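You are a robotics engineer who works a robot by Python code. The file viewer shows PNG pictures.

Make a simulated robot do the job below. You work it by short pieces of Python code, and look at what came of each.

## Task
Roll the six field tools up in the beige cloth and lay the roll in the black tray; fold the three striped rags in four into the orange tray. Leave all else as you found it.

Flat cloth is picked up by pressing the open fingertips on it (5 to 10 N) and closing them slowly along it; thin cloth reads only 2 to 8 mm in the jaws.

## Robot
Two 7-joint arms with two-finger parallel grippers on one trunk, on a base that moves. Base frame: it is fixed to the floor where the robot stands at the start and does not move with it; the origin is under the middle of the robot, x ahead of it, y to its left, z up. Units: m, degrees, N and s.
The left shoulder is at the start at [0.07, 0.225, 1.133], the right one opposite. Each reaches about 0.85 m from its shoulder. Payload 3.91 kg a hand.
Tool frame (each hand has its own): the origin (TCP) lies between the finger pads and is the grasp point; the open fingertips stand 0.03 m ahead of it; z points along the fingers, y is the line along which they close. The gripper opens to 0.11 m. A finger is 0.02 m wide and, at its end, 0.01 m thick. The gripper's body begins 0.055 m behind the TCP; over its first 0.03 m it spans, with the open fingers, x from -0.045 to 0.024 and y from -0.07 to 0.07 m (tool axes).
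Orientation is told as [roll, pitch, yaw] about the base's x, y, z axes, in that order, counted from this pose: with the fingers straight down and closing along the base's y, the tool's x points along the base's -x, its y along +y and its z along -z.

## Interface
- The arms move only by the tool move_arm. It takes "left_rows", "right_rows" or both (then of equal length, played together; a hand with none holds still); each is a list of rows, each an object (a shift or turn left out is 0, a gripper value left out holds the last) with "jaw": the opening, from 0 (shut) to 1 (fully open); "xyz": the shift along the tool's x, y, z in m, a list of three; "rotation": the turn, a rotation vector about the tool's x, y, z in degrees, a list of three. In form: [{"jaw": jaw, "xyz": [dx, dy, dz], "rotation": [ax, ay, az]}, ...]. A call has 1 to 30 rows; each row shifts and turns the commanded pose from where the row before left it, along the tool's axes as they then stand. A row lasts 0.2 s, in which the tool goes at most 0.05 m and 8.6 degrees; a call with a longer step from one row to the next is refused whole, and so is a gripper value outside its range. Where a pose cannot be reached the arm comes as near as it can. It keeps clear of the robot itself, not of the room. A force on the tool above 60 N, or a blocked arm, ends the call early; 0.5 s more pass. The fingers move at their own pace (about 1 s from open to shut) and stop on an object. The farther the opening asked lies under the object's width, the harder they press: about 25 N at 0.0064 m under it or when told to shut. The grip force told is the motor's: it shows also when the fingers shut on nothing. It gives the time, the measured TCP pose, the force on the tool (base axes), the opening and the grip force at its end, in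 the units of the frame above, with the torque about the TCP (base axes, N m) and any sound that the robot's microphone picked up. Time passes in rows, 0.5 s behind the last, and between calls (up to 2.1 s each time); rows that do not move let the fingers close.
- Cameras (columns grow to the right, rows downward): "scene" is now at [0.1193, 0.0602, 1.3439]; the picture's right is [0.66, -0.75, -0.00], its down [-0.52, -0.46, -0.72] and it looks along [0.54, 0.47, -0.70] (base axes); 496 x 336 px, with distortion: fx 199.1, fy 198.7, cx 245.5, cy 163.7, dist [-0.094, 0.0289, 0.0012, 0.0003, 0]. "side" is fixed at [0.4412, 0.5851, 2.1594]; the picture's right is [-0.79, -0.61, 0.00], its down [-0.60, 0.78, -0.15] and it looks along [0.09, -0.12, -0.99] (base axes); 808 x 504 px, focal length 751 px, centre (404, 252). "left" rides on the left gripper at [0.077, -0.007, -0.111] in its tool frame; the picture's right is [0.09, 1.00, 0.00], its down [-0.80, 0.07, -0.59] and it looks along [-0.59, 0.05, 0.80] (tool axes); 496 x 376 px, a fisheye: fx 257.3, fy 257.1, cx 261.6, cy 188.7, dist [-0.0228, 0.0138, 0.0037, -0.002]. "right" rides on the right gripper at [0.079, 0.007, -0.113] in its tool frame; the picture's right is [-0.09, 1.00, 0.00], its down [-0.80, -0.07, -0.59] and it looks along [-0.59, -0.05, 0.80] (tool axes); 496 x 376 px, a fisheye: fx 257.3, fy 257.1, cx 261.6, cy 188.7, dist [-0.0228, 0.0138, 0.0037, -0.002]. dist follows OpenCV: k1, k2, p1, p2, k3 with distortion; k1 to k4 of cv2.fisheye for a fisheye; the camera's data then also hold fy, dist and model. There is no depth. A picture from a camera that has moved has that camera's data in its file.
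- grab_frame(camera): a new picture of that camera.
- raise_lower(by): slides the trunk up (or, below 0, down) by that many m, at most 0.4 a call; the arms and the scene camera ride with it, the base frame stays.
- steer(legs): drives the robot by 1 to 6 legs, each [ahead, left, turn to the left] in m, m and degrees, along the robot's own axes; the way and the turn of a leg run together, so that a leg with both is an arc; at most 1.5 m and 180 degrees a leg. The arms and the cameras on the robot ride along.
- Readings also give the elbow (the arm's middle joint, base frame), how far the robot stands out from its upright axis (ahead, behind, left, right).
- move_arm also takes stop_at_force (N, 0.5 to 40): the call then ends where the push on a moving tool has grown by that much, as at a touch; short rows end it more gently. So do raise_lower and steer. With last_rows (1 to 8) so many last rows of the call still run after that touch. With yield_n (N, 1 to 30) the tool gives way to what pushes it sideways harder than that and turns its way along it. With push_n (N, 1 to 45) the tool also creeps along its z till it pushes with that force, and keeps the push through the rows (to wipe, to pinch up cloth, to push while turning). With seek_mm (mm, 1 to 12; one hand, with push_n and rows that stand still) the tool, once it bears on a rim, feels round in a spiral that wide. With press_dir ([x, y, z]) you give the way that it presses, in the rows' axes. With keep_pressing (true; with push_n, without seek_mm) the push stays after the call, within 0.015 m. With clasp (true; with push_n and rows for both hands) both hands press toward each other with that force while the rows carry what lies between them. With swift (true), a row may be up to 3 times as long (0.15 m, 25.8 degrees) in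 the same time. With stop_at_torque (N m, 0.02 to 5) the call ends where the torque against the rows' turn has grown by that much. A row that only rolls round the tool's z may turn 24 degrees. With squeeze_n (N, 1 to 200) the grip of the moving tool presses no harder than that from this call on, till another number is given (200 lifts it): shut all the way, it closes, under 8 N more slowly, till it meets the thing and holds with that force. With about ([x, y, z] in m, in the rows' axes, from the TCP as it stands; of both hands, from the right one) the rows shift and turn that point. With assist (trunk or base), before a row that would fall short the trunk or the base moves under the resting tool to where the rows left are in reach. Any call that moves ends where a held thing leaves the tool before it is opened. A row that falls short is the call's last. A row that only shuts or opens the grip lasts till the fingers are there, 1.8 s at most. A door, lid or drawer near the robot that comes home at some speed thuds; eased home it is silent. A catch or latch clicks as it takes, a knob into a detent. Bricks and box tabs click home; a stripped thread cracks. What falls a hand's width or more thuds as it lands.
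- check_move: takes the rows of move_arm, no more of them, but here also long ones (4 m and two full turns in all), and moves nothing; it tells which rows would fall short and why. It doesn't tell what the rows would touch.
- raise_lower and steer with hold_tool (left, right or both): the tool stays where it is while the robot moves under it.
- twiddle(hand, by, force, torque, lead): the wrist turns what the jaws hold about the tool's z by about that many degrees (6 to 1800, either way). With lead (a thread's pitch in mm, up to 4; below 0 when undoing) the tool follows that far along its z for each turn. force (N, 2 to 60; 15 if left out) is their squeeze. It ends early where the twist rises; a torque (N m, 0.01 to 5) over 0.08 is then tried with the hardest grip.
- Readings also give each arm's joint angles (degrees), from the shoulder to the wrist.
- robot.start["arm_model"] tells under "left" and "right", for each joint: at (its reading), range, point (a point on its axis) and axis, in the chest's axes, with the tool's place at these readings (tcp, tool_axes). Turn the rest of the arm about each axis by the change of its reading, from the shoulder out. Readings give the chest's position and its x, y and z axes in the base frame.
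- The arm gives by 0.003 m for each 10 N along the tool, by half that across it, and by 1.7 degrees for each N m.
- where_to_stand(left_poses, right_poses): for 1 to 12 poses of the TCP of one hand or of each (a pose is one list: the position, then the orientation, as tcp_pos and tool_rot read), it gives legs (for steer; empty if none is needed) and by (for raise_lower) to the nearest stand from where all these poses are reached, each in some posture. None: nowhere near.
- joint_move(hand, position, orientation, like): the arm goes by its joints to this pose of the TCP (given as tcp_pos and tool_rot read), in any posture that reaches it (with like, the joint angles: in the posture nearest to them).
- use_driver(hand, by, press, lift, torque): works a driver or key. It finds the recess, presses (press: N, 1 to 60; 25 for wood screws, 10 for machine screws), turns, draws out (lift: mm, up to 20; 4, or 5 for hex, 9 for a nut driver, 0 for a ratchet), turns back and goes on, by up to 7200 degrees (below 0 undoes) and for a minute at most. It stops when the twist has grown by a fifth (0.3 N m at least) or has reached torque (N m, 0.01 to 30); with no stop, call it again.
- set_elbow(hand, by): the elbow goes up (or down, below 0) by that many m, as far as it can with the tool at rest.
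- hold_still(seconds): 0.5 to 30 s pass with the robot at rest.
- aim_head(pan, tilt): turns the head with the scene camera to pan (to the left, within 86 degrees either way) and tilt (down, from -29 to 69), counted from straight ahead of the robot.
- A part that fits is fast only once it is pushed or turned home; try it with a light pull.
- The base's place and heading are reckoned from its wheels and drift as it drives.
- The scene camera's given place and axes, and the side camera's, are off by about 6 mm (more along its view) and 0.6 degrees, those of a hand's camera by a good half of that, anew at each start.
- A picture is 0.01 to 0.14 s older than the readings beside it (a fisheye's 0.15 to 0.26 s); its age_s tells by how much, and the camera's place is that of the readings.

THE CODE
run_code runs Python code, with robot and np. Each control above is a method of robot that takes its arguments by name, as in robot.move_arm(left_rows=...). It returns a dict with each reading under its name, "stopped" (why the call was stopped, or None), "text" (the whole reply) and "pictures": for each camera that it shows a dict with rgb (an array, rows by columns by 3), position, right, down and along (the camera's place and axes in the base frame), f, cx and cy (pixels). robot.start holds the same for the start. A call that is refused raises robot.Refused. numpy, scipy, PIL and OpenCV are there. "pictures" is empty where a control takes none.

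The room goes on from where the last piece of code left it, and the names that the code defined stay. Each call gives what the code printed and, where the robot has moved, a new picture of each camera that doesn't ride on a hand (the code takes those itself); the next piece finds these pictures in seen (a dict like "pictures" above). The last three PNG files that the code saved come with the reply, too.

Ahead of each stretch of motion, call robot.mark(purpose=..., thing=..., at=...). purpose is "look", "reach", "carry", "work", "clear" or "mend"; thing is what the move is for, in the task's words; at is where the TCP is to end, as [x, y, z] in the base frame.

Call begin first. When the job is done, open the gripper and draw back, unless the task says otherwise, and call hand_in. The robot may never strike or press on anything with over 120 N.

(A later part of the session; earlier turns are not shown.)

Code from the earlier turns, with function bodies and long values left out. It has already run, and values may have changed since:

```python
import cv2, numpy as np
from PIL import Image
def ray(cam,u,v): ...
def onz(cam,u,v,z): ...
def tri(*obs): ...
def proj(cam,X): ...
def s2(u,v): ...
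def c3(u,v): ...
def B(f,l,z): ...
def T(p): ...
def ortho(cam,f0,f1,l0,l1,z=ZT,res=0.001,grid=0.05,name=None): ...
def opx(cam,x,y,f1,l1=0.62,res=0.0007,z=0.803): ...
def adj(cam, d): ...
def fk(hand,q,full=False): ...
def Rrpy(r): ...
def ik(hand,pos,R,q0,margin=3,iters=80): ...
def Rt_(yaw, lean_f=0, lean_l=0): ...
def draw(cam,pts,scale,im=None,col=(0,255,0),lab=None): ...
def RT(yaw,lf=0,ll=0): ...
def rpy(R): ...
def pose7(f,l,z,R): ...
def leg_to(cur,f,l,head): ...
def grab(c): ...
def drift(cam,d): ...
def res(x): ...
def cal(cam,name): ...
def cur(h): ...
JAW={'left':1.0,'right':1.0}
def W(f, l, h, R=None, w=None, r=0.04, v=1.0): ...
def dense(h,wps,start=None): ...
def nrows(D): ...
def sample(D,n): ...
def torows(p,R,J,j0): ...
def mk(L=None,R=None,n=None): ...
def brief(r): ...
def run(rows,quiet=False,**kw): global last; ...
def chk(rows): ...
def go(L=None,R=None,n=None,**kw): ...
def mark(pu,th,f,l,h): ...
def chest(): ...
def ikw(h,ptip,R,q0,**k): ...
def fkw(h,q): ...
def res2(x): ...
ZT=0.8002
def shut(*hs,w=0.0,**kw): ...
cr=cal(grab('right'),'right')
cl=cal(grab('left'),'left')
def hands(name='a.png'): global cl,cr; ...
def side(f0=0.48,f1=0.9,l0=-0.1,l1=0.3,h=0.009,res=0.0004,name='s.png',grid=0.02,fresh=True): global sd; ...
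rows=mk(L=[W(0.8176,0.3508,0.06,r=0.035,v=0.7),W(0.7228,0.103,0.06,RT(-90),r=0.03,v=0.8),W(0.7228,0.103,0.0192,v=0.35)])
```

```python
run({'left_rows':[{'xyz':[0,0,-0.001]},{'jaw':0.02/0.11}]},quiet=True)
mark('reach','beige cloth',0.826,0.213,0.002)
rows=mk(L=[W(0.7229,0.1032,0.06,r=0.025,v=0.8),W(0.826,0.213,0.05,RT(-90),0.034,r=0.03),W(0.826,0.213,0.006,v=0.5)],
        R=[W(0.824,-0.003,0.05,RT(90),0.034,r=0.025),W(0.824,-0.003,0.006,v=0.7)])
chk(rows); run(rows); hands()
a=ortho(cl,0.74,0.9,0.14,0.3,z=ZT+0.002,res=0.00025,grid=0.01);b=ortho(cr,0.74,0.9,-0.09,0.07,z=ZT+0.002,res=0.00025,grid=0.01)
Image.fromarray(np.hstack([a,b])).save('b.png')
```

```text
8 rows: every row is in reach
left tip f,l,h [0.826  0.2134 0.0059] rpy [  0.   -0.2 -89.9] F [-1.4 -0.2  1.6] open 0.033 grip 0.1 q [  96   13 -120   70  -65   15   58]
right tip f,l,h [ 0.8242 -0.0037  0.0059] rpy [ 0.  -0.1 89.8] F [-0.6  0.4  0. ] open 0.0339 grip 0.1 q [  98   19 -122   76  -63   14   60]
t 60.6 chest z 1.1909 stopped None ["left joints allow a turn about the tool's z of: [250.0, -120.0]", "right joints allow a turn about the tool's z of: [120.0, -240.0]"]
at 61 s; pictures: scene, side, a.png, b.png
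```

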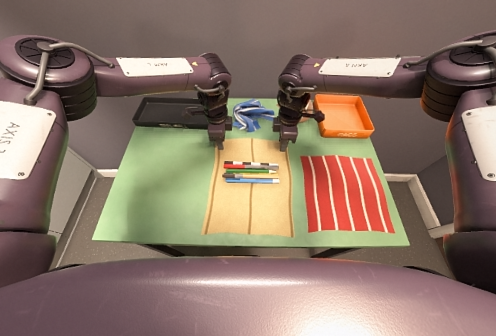

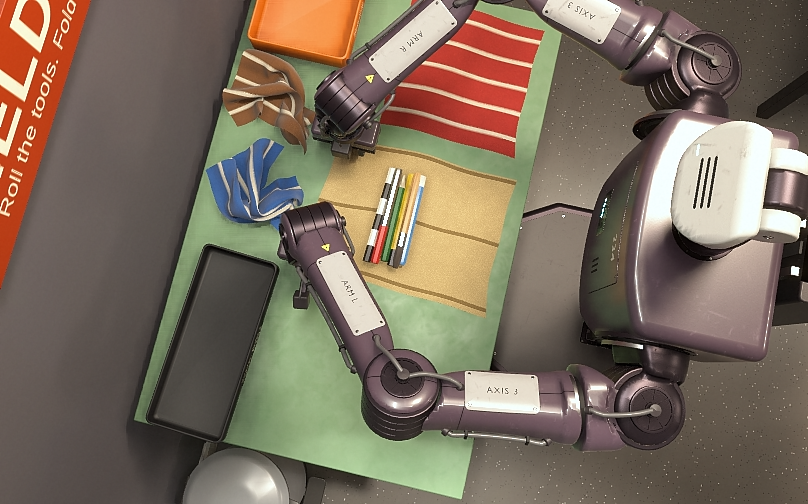

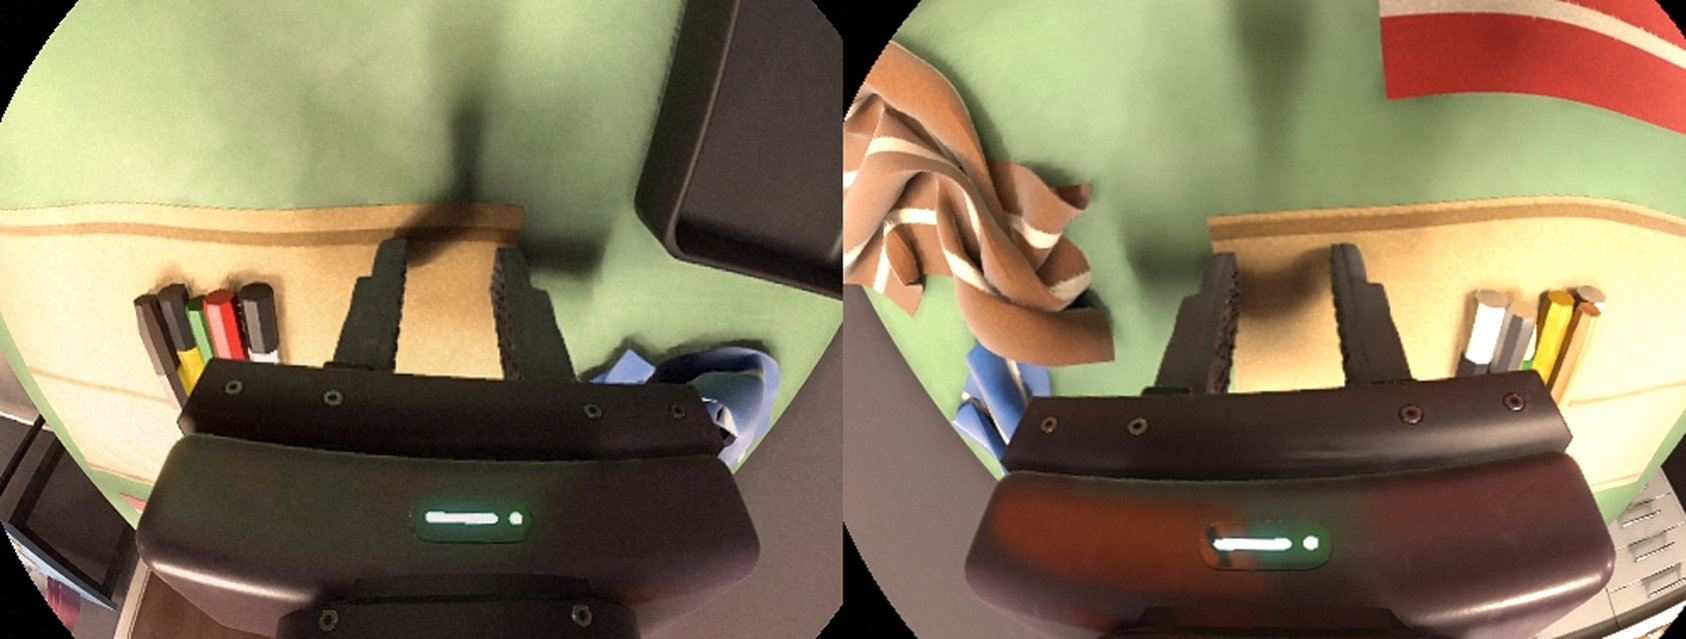

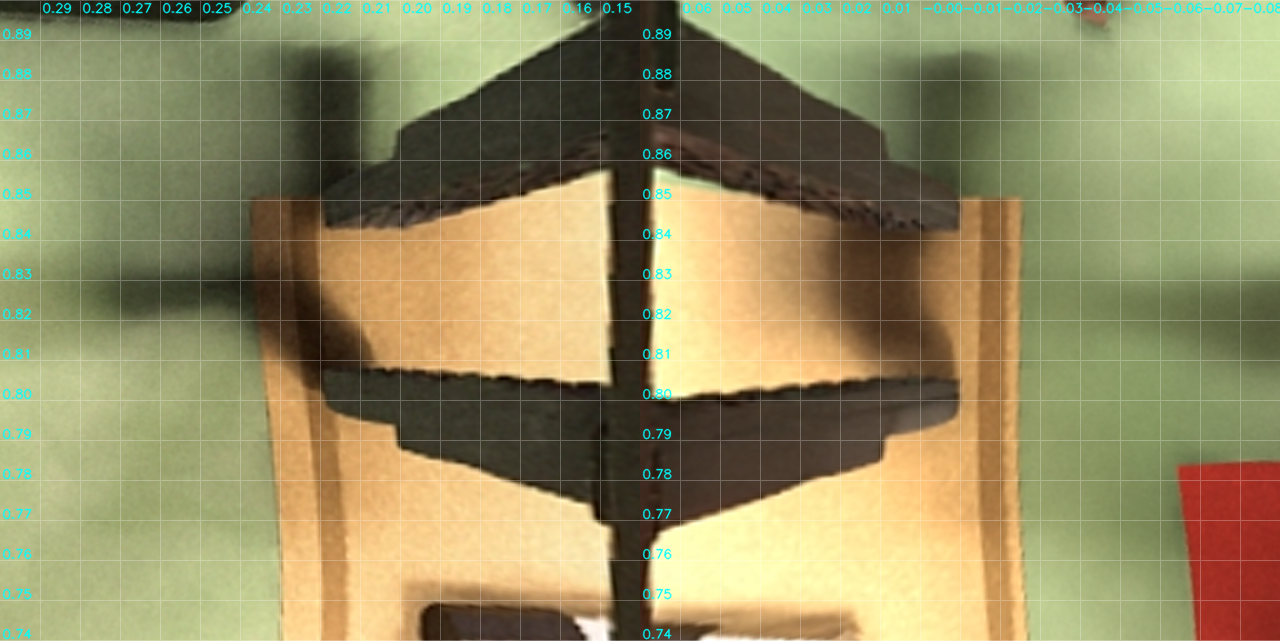

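```python
def pinch(sh,push=7,down=0.003,wait=3,step=0.0045,**kw):
    # sh: {hand: share of the closing way that the hand shifts along its y (-1..1; +-1 keeps that side's finger still)}
    ws={h:JAW[h]*0.11 for h in sh}; n=int(np.ceil(max((w-0.013)/step for w in ws.values())))
    rows={}
    for h,s in sh.items():
        d=(ws[h]-0.013)/n
        rr=[{'xyz':[0,0,float(down[h] if isinstance(down,dict) else down)]}]+[{} for _ in range(wait)]
        rr+=[{'jaw':float((ws[h]-d*(i+1))/0.11),'xyz':[0,float(s*d/2),0]} for i in range(n)]
        rr+=[{'jaw':0.0,'xyz':[0,float(s*0.004),0]},{},{}]
        rows[h+'_rows']=rr
    return run(rows,push_n=push,**kw)
mark('work','beige cloth',0.811,0.213,0.002)
pinch({'left':-1,'right':1},squeeze_n=25); hands()
```

```text
left tip f,l,h [0.8121 0.213  0.001 ] rpy [  0.1  -0.3 -90. ] F [-0.1 -0.5  7.1] open 0.007 grip 10.7 q [  96   15 -119   74  -64   12   60]
right tip f,l,h [ 0.8113 -0.0024  0.0004] rpy [-0.1 -0.1 89.9] F [1.3 0.8 7.8] open 0.0026 grip 4.1 q [  98   21 -122   79  -62   12   61]
t 63.2 chest z 1.1909 stopped None ["left joints allow a turn about the tool's z of: [250.0, -120.0]", "right joints allow a turn about the tool's z of: [120.0, -240.0]"]
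at 63 s; pictures: scene, side, a.png
```

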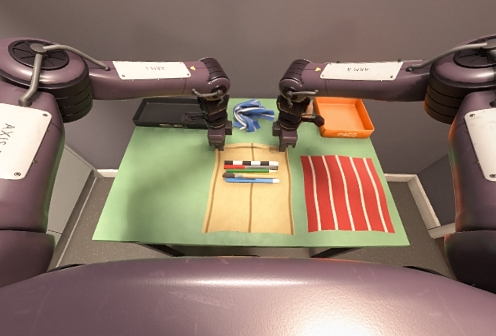

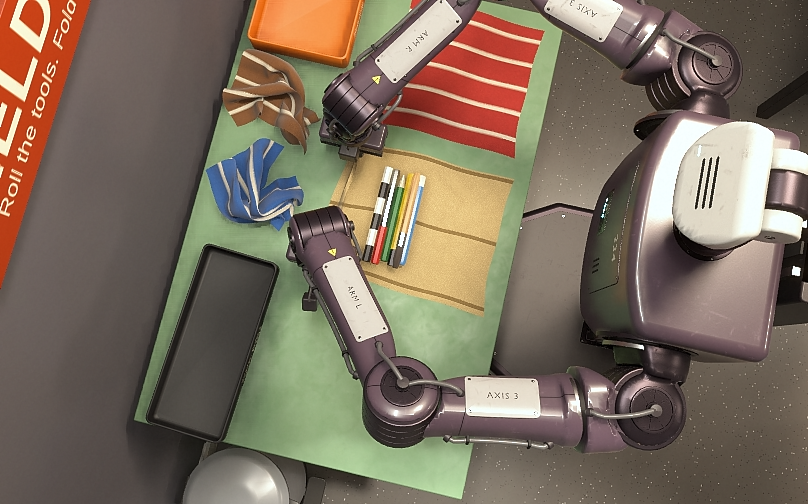

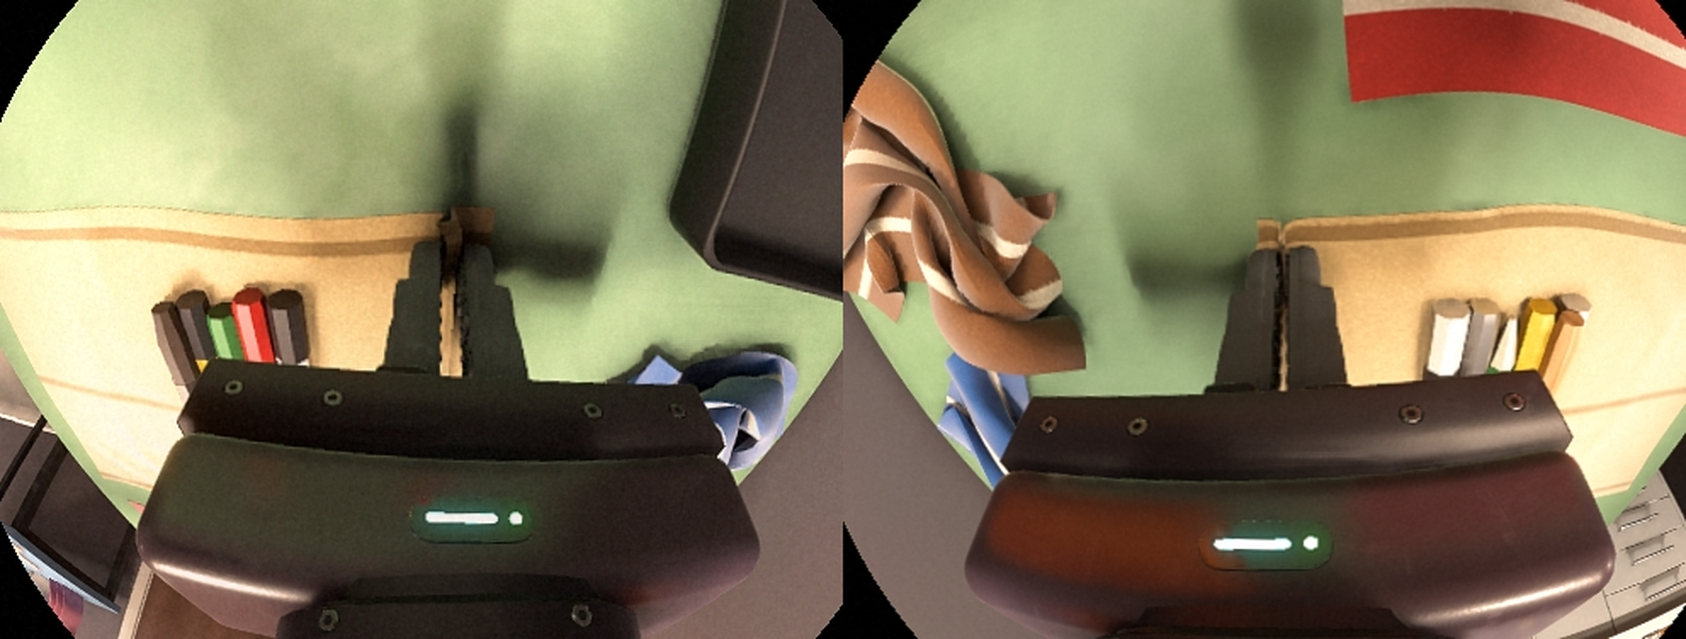

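```python
def zoom(box=(170,90,350,250),s=4.6,name='z.png'):
    global cl,cr
    cl=cal(grab('left'),'left'); cr=cal(grab('right'),'right')
    x0,y0,x1,y1=box
    im=np.hstack([c['rgb'][y0:y1,x0:x1] for c in (cl,cr)]); im=(255*(im/255.)**0.8).astype(np.uint8)
    Image.fromarray(im).resize((int(im.shape[1]*s),int(im.shape[0]*s)),Image.BICUBIC).save(name)
zoom()
side(0.48,0.9,-0.1,0.3);
```

```text
at 63 s; pictures: z.png, s.png
```

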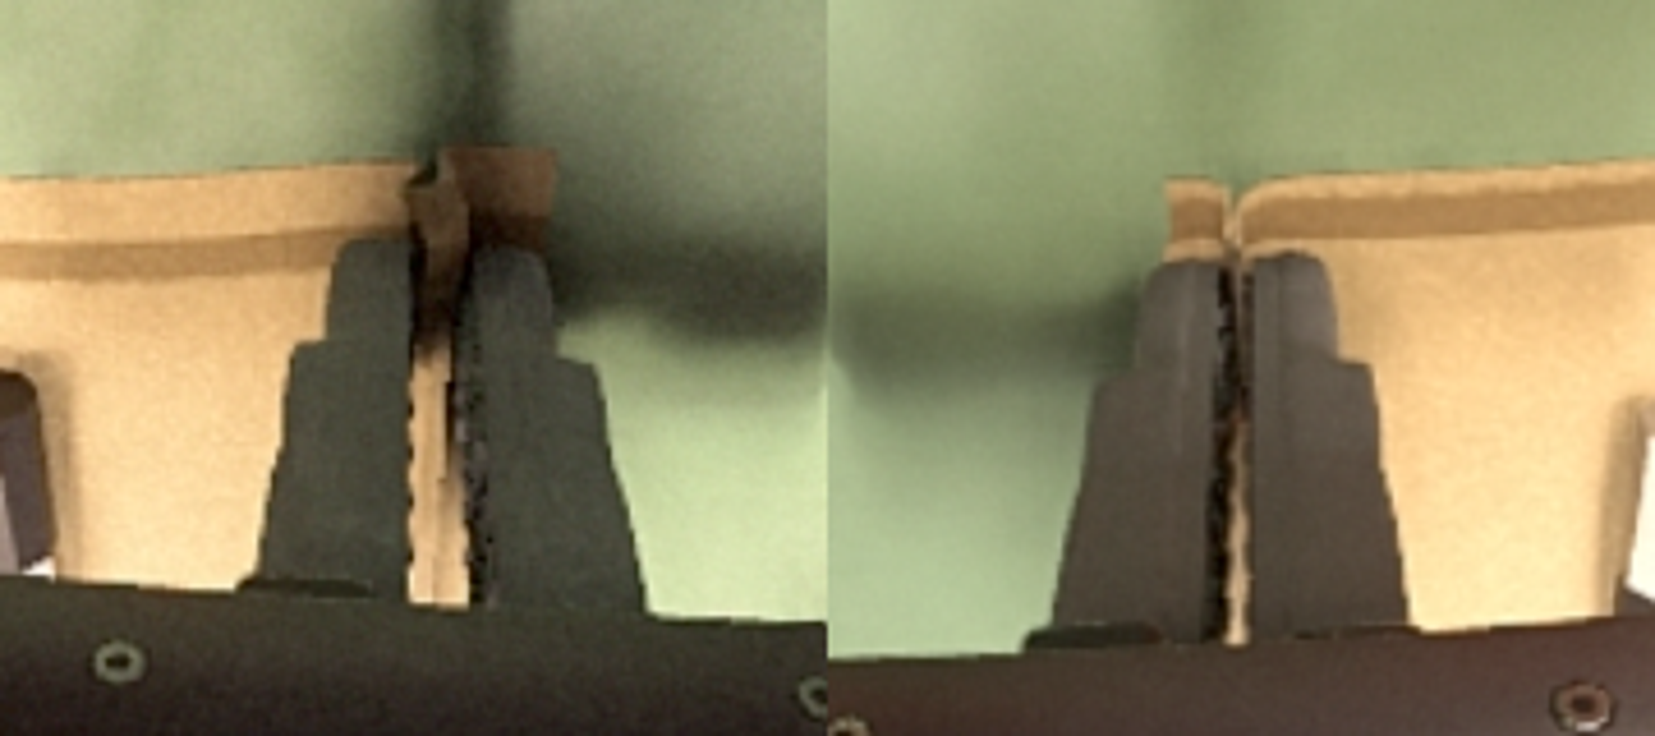

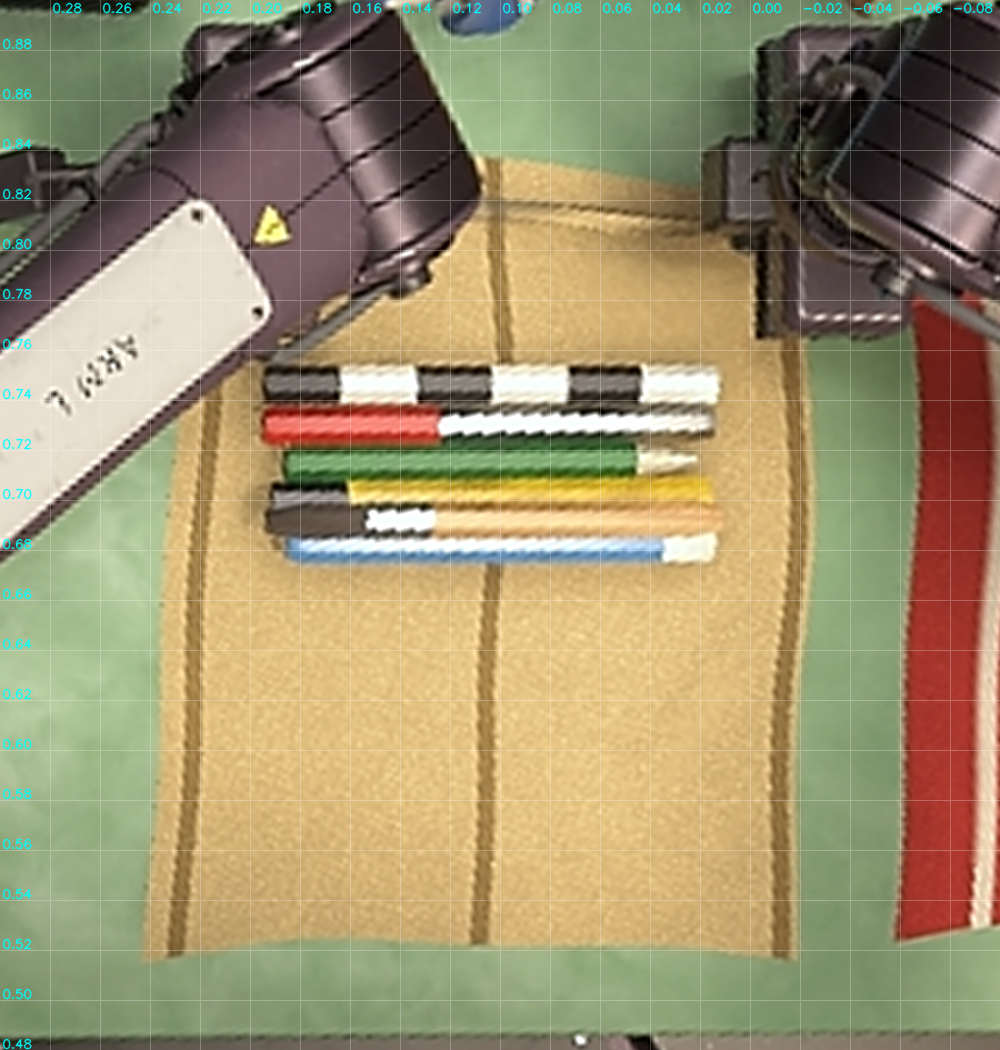

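```python
def both(pts,lL,lR,yl=-90,yr=90,**k):
    L=[W(p[0],lL,p[1],RT(yl,p[2]),**k) for p in pts]; R=[W(p[0],lR,p[1],RT(yr,p[2]),**k) for p in pts]; return L,R
mark('work','beige cloth',0.705,0.213,0.066)
L,R=both([(0.809,0.02,0),(0.799,0.041,3),(0.773,0.066,8),(0.739,0.075,14),(0.707,0.067,20)],0.214,-0.003,v=0.3,r=0.02)
rows=mk(L,R); chk(rows); run(rows); hands(); side(0.48,0.9,-0.1,0.3);
```

```text
13 rows: every row is in reach
left tip f,l,h [0.7063 0.2143 0.0648] rpy [ 19.6   0.2 -89.8] F [-0.7  0.6  1.1] open 0.007 grip 10.0 q [ 105   29 -115  121  -68  -17   88]
right tip f,l,h [ 0.7053 -0.0035  0.064 ] rpy [-19.8   0.1  89.9] F [1.  2.2 0.1] open 0.0026 grip 3.0 q [ 108   36 -119  125  -66  -18   87]
t 66.4 chest z 1.1906 stopped None ["left joints allow a turn about the tool's z of: [270.0, -90.0]", "right joints allow a turn about the tool's z of: [90.0, -270.0]"]
at 67 s; pictures: scene, side, a.png, s.png
```

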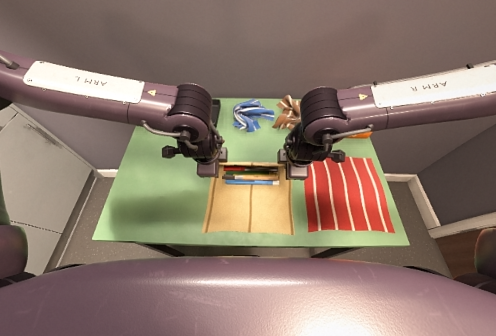

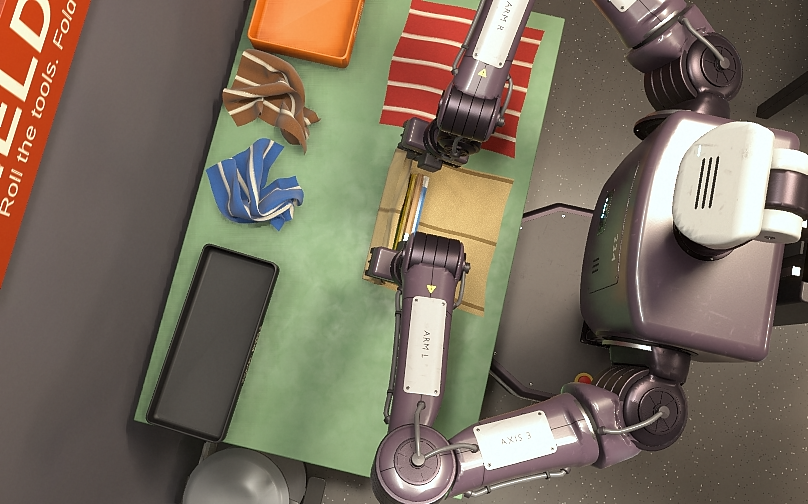

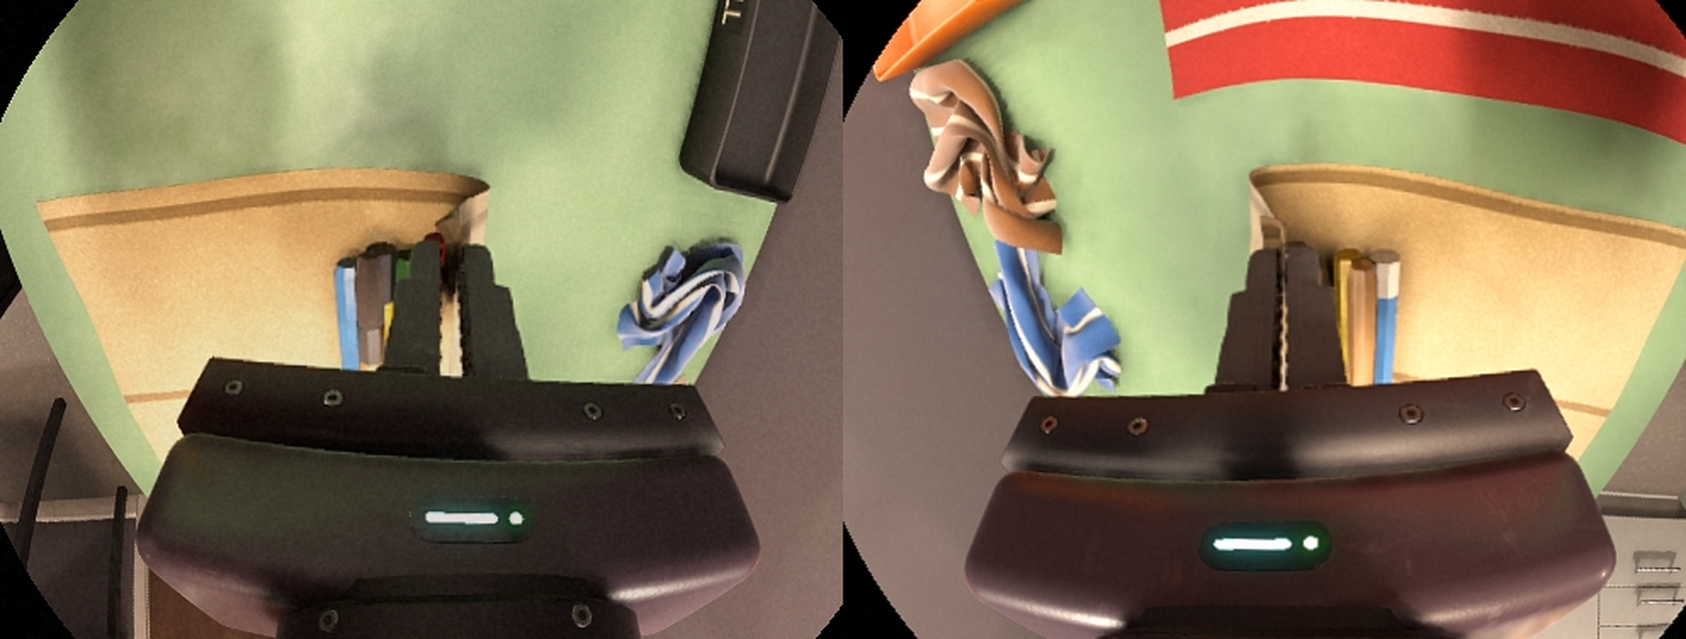

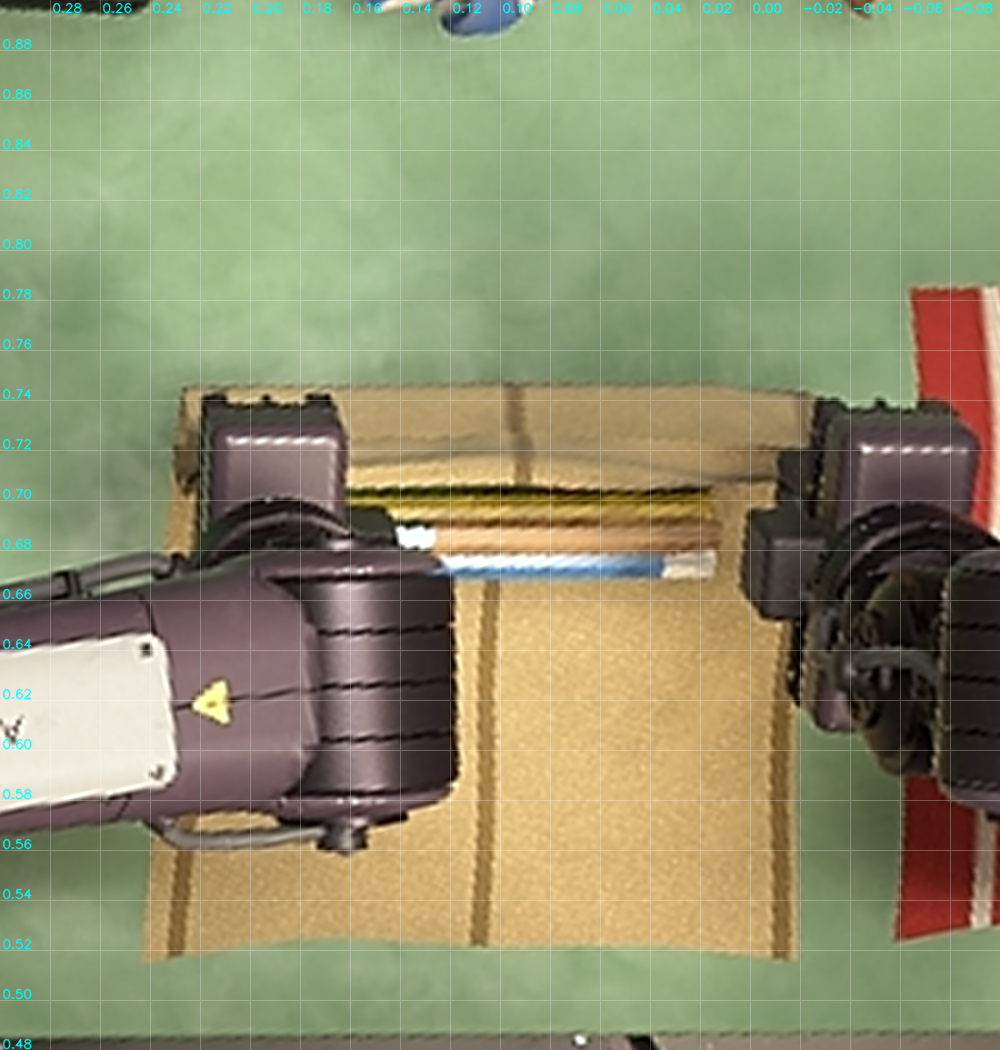

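```python
zoom((170,80,330,230),5.2)
sc=cal(grab('scene'),'scene')
Image.fromarray(sc['rgb'][140:210,195:305]).resize((1320,840),Image.BICUBIC).save('c.png')
```

```text
at 67 s; pictures: z.png, c.png
```

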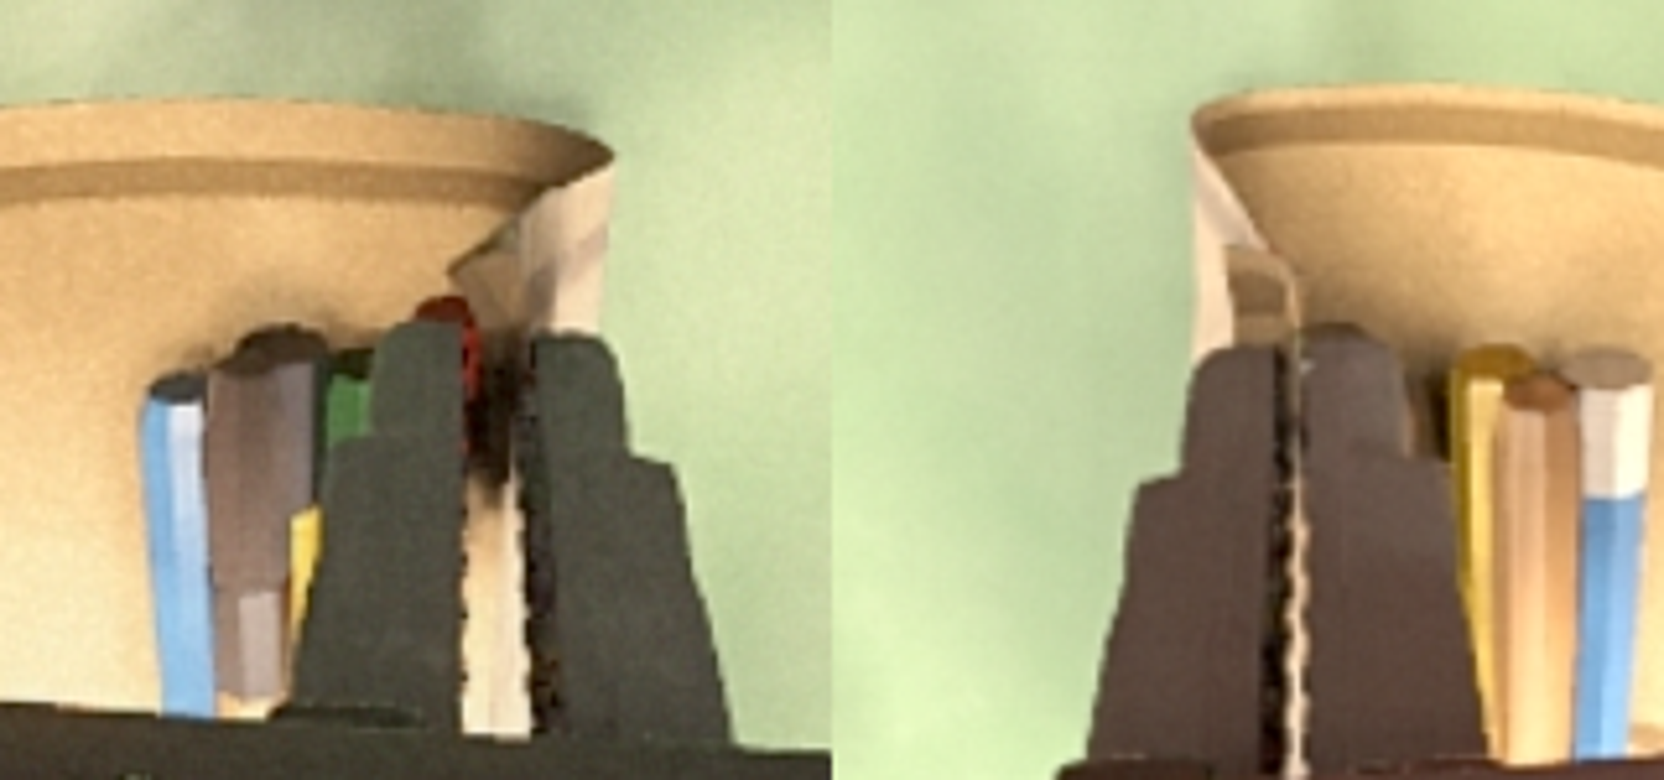

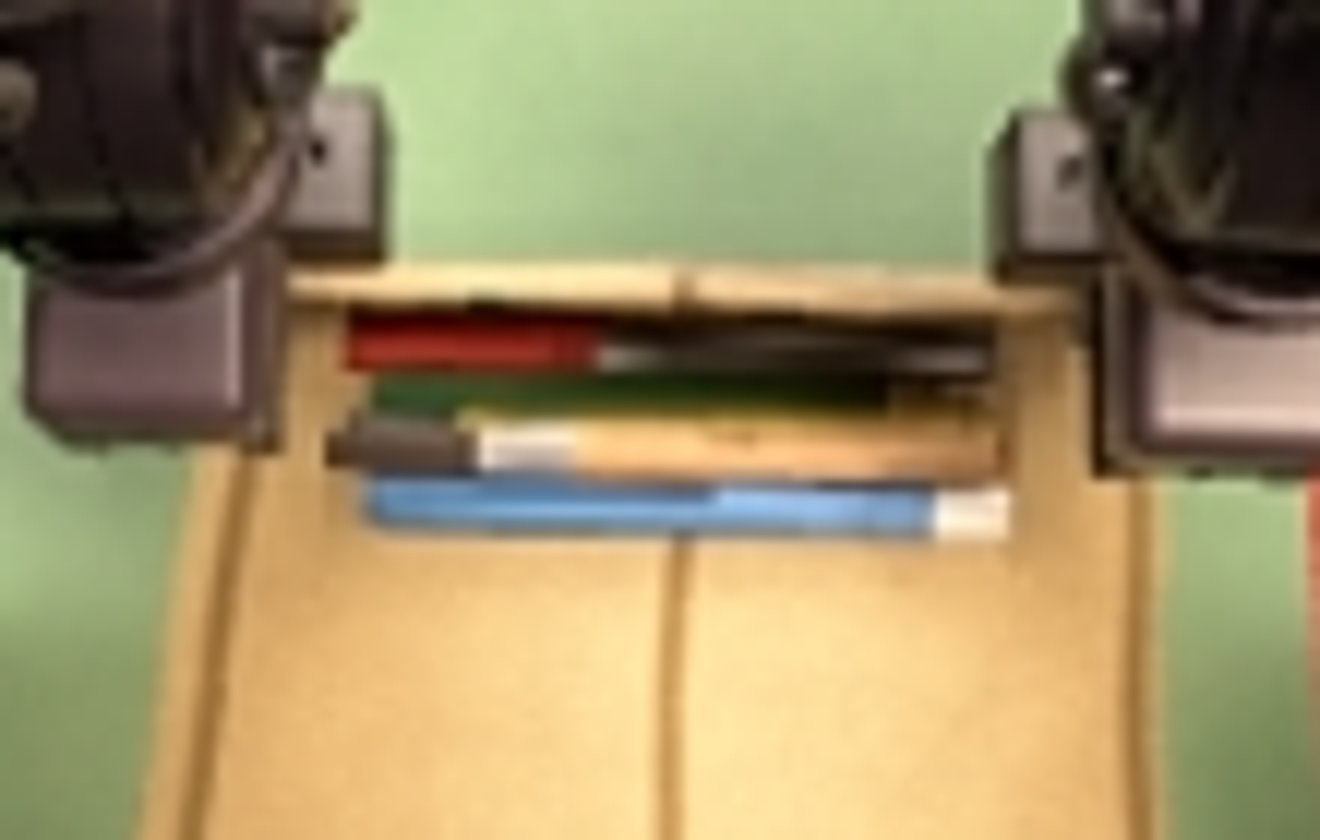

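```python
mark('work','beige cloth',0.668,0.213,0.046)
L,R=both([(0.686,0.060,25),(0.668,0.048,30)],0.214,-0.003,v=0.25,r=0.02)
rows=mk(L,R); run(rows)
def views():
    global sc
    zoom((150,70,370,240),3.8)
    sc=cal(grab('scene'),'scene')
    Image.fromarray(sc['rgb'][150:240,185:315]).resize((1170,810),Image.BICUBIC).save('c.png')
    side(0.48,0.8,-0.1,0.3);
views()
```

```text
left tip f,l,h [0.6676 0.2139 0.0478] rpy [ 30.1  -0.2 -90.3] F [ 0.2 -0.3  1.7] open 0.007 grip 10.8 q [ 103   25 -120  131  -70  -37  103]
right tip f,l,h [ 0.6686 -0.003   0.0478] rpy [-30.   0.  90.] F [0.9 3.  0.3] open 0.0026 grip 2.9 q [ 105   31 -124  134  -68  -38  101]
t 68.9 chest z 1.191 stopped None ["left joints allow a turn about the tool's z of: [290.0, -70.0]", "right joints allow a turn about the tool's z of: [70.0, -280.0]"]
at 69 s; pictures: scene, side, z.png, c.png, s.png
```

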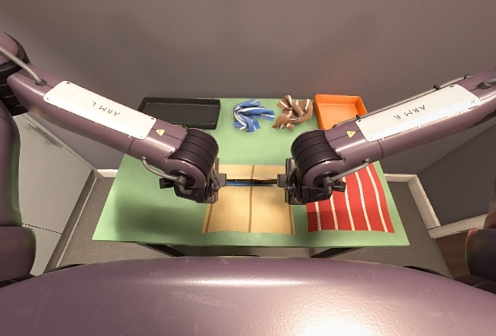

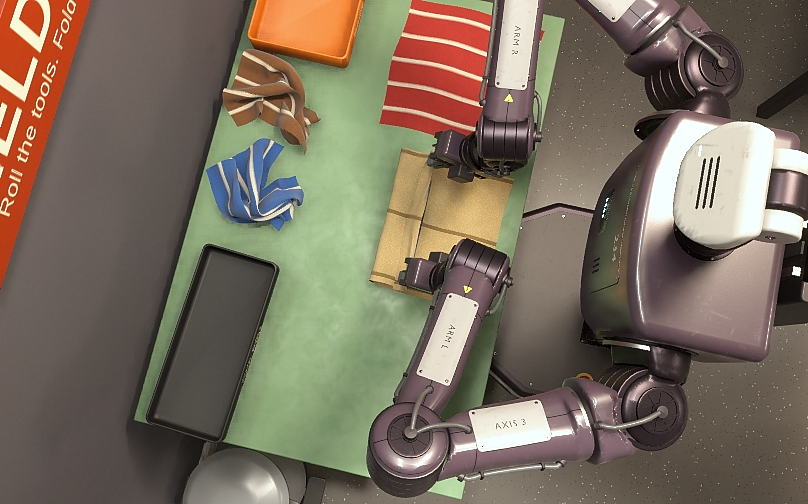

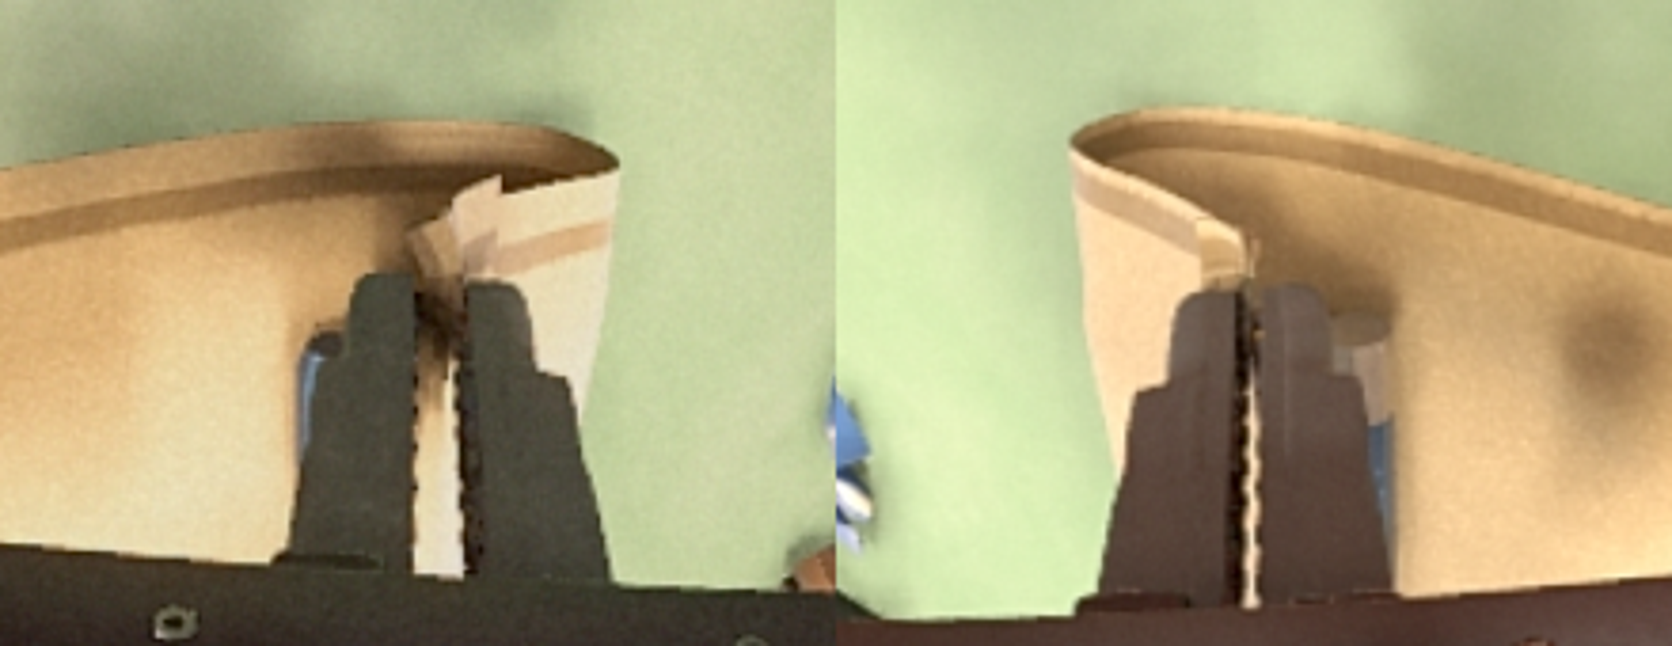

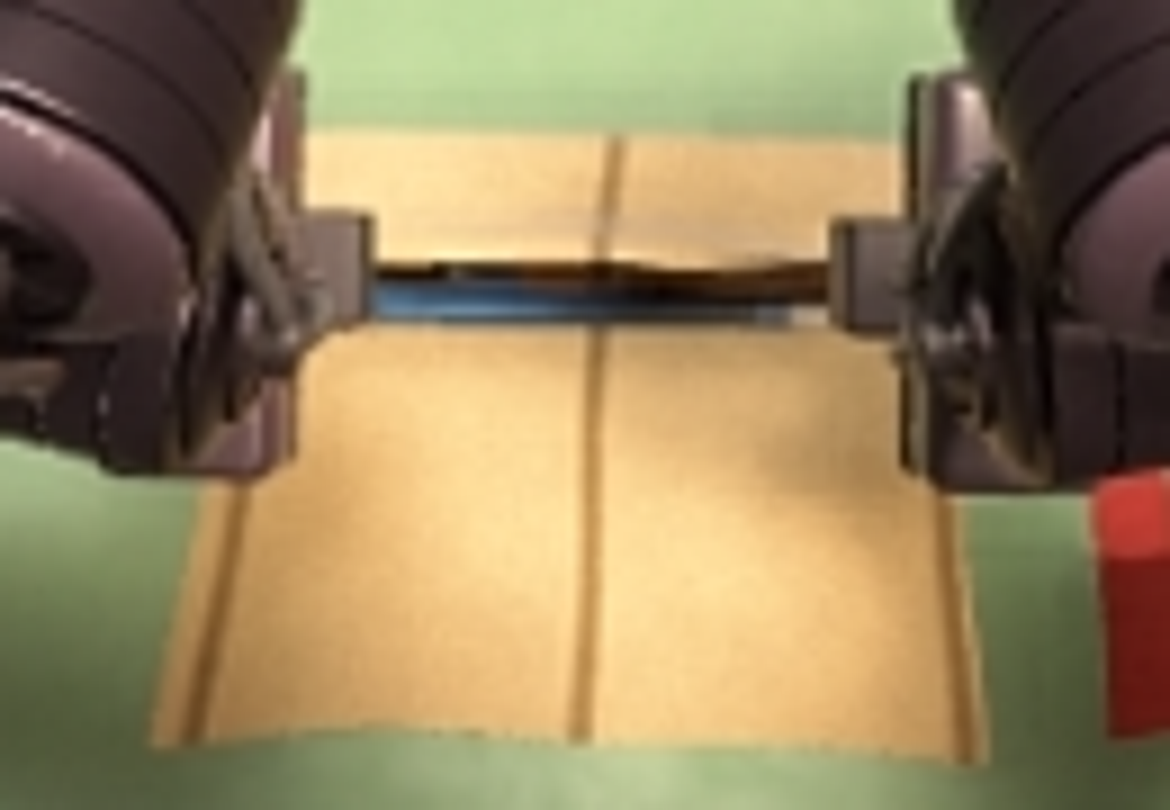

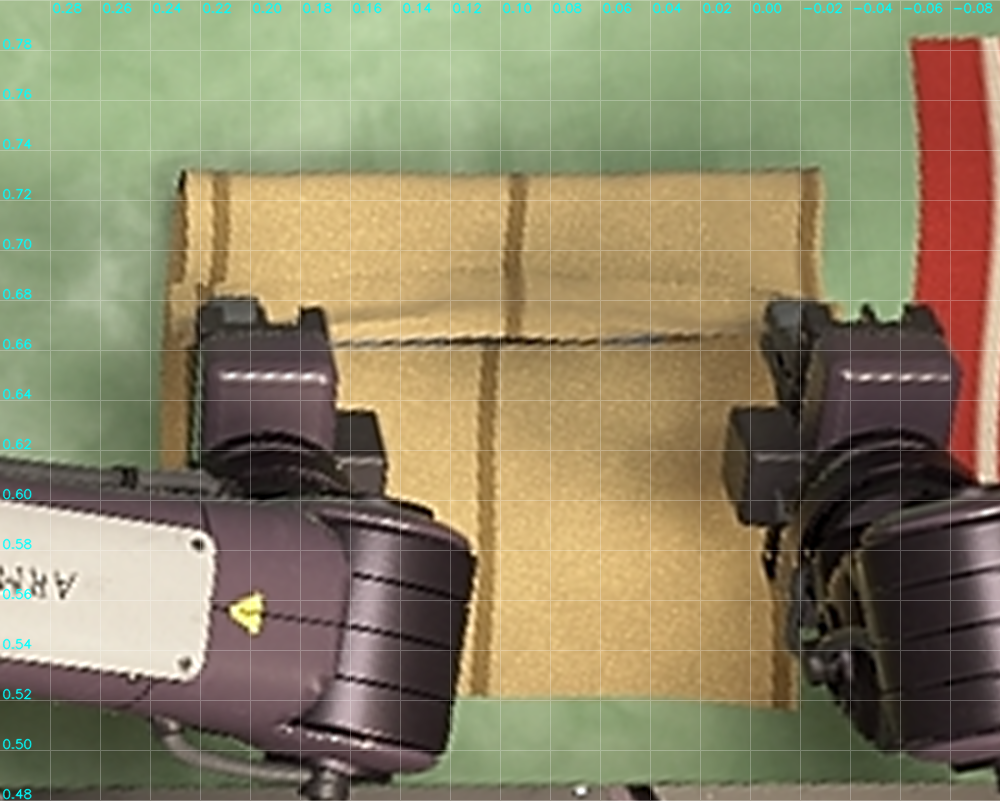

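```python
mark('work','beige cloth',0.653,0.213,0.022)
L,R=both([(0.657,0.036,32),(0.652,0.022,34)],0.214,-0.003,v=0.25,r=0.02)
rows=mk(L,R); chk(rows); run(rows)
shut('left','right',w=0.02)
mark('reach','beige cloth',0.538,0.218,0.002)
L=[W(0.625,0.214,0.03,RT(-90,28),r=0.02,v=0.6),W(0.545,0.218,0.035,RT(-90),0.028)]
R=[W(0.625,-0.003,0.03,RT(90,28),r=0.02,v=0.6),W(0.545,0.004,0.035,RT(90),0.028)]
rows=mk(L,R); chk(rows); run(rows); views(); hands()
```

```text
5 rows: every row is in reach
left tip f,l,h [0.6528 0.2131 0.0226] rpy [ 34.1   0.3 -89.9] F [-0.2  0.8  1.1] open 0.007 grip 10.5 q [  98   19 -124  131  -73  -47  112]
right tip f,l,h [ 0.6521 -0.0034  0.0221] rpy [-33.8  -0.2  90.2] F [0.4 1.  0.6] open 0.0026 grip 2.7 q [  99   26 -128  134  -69  -50  108]
t 70.3 chest z 1.191 stopped None ["left joints allow a turn about the tool's z of: [300.0, -70.0]", "right joints allow a turn about the tool's z of: [70.0, -290.0]"]
left tip f,l,h [0.6522 0.2133 0.022 ] rpy [ 34.    0.3 -89.9] F [-0.5  1.5  0.8] open 0.0202 grip 0.1 q [  98   19 -124  131  -73  -47  112]
right tip f,l,h [ 0.6517 -0.0032  0.0216] rpy [-34.1   0.1  90.2] F [-0.3  1.1 -0.1] open 0.0205 grip 0.0 q [  99   25 -128  134  -70  -50  109]
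t 71.0 chest z 1.191 stopped None ["left joints allow a turn about the tool's z of: [300.0, -70.0]", "right joints allow a turn about the tool's z of: [70.0, -290.0]"]
7 rows: every row is in reach
left tip f,l,h [0.5452 0.2182 0.0352] rpy [  0.1  -0.2 -89.7] F [ 1.1 -0.1 -0.2] open 0.0272 grip 0.1 q [ 100   30 -114  135  -70   -8  101]
right tip f,l,h [0.5456 0.0042 0.0346] rpy [ 0.   0.1 89.7] F [0.3 2.3 0.7] open 0.0275 grip 0.1 q [ 102   34 -117  138  -69   -8  102]
t 73.8 chest z 1.1904 stopped None ["left joints allow a turn about the tool's z of: [280.0, -70.0]", "right joints allow a turn about the tool's z of: [70.0, -280.0]"]
at 74 s; pictures: scene, side, c.png, s.png, a.png
```

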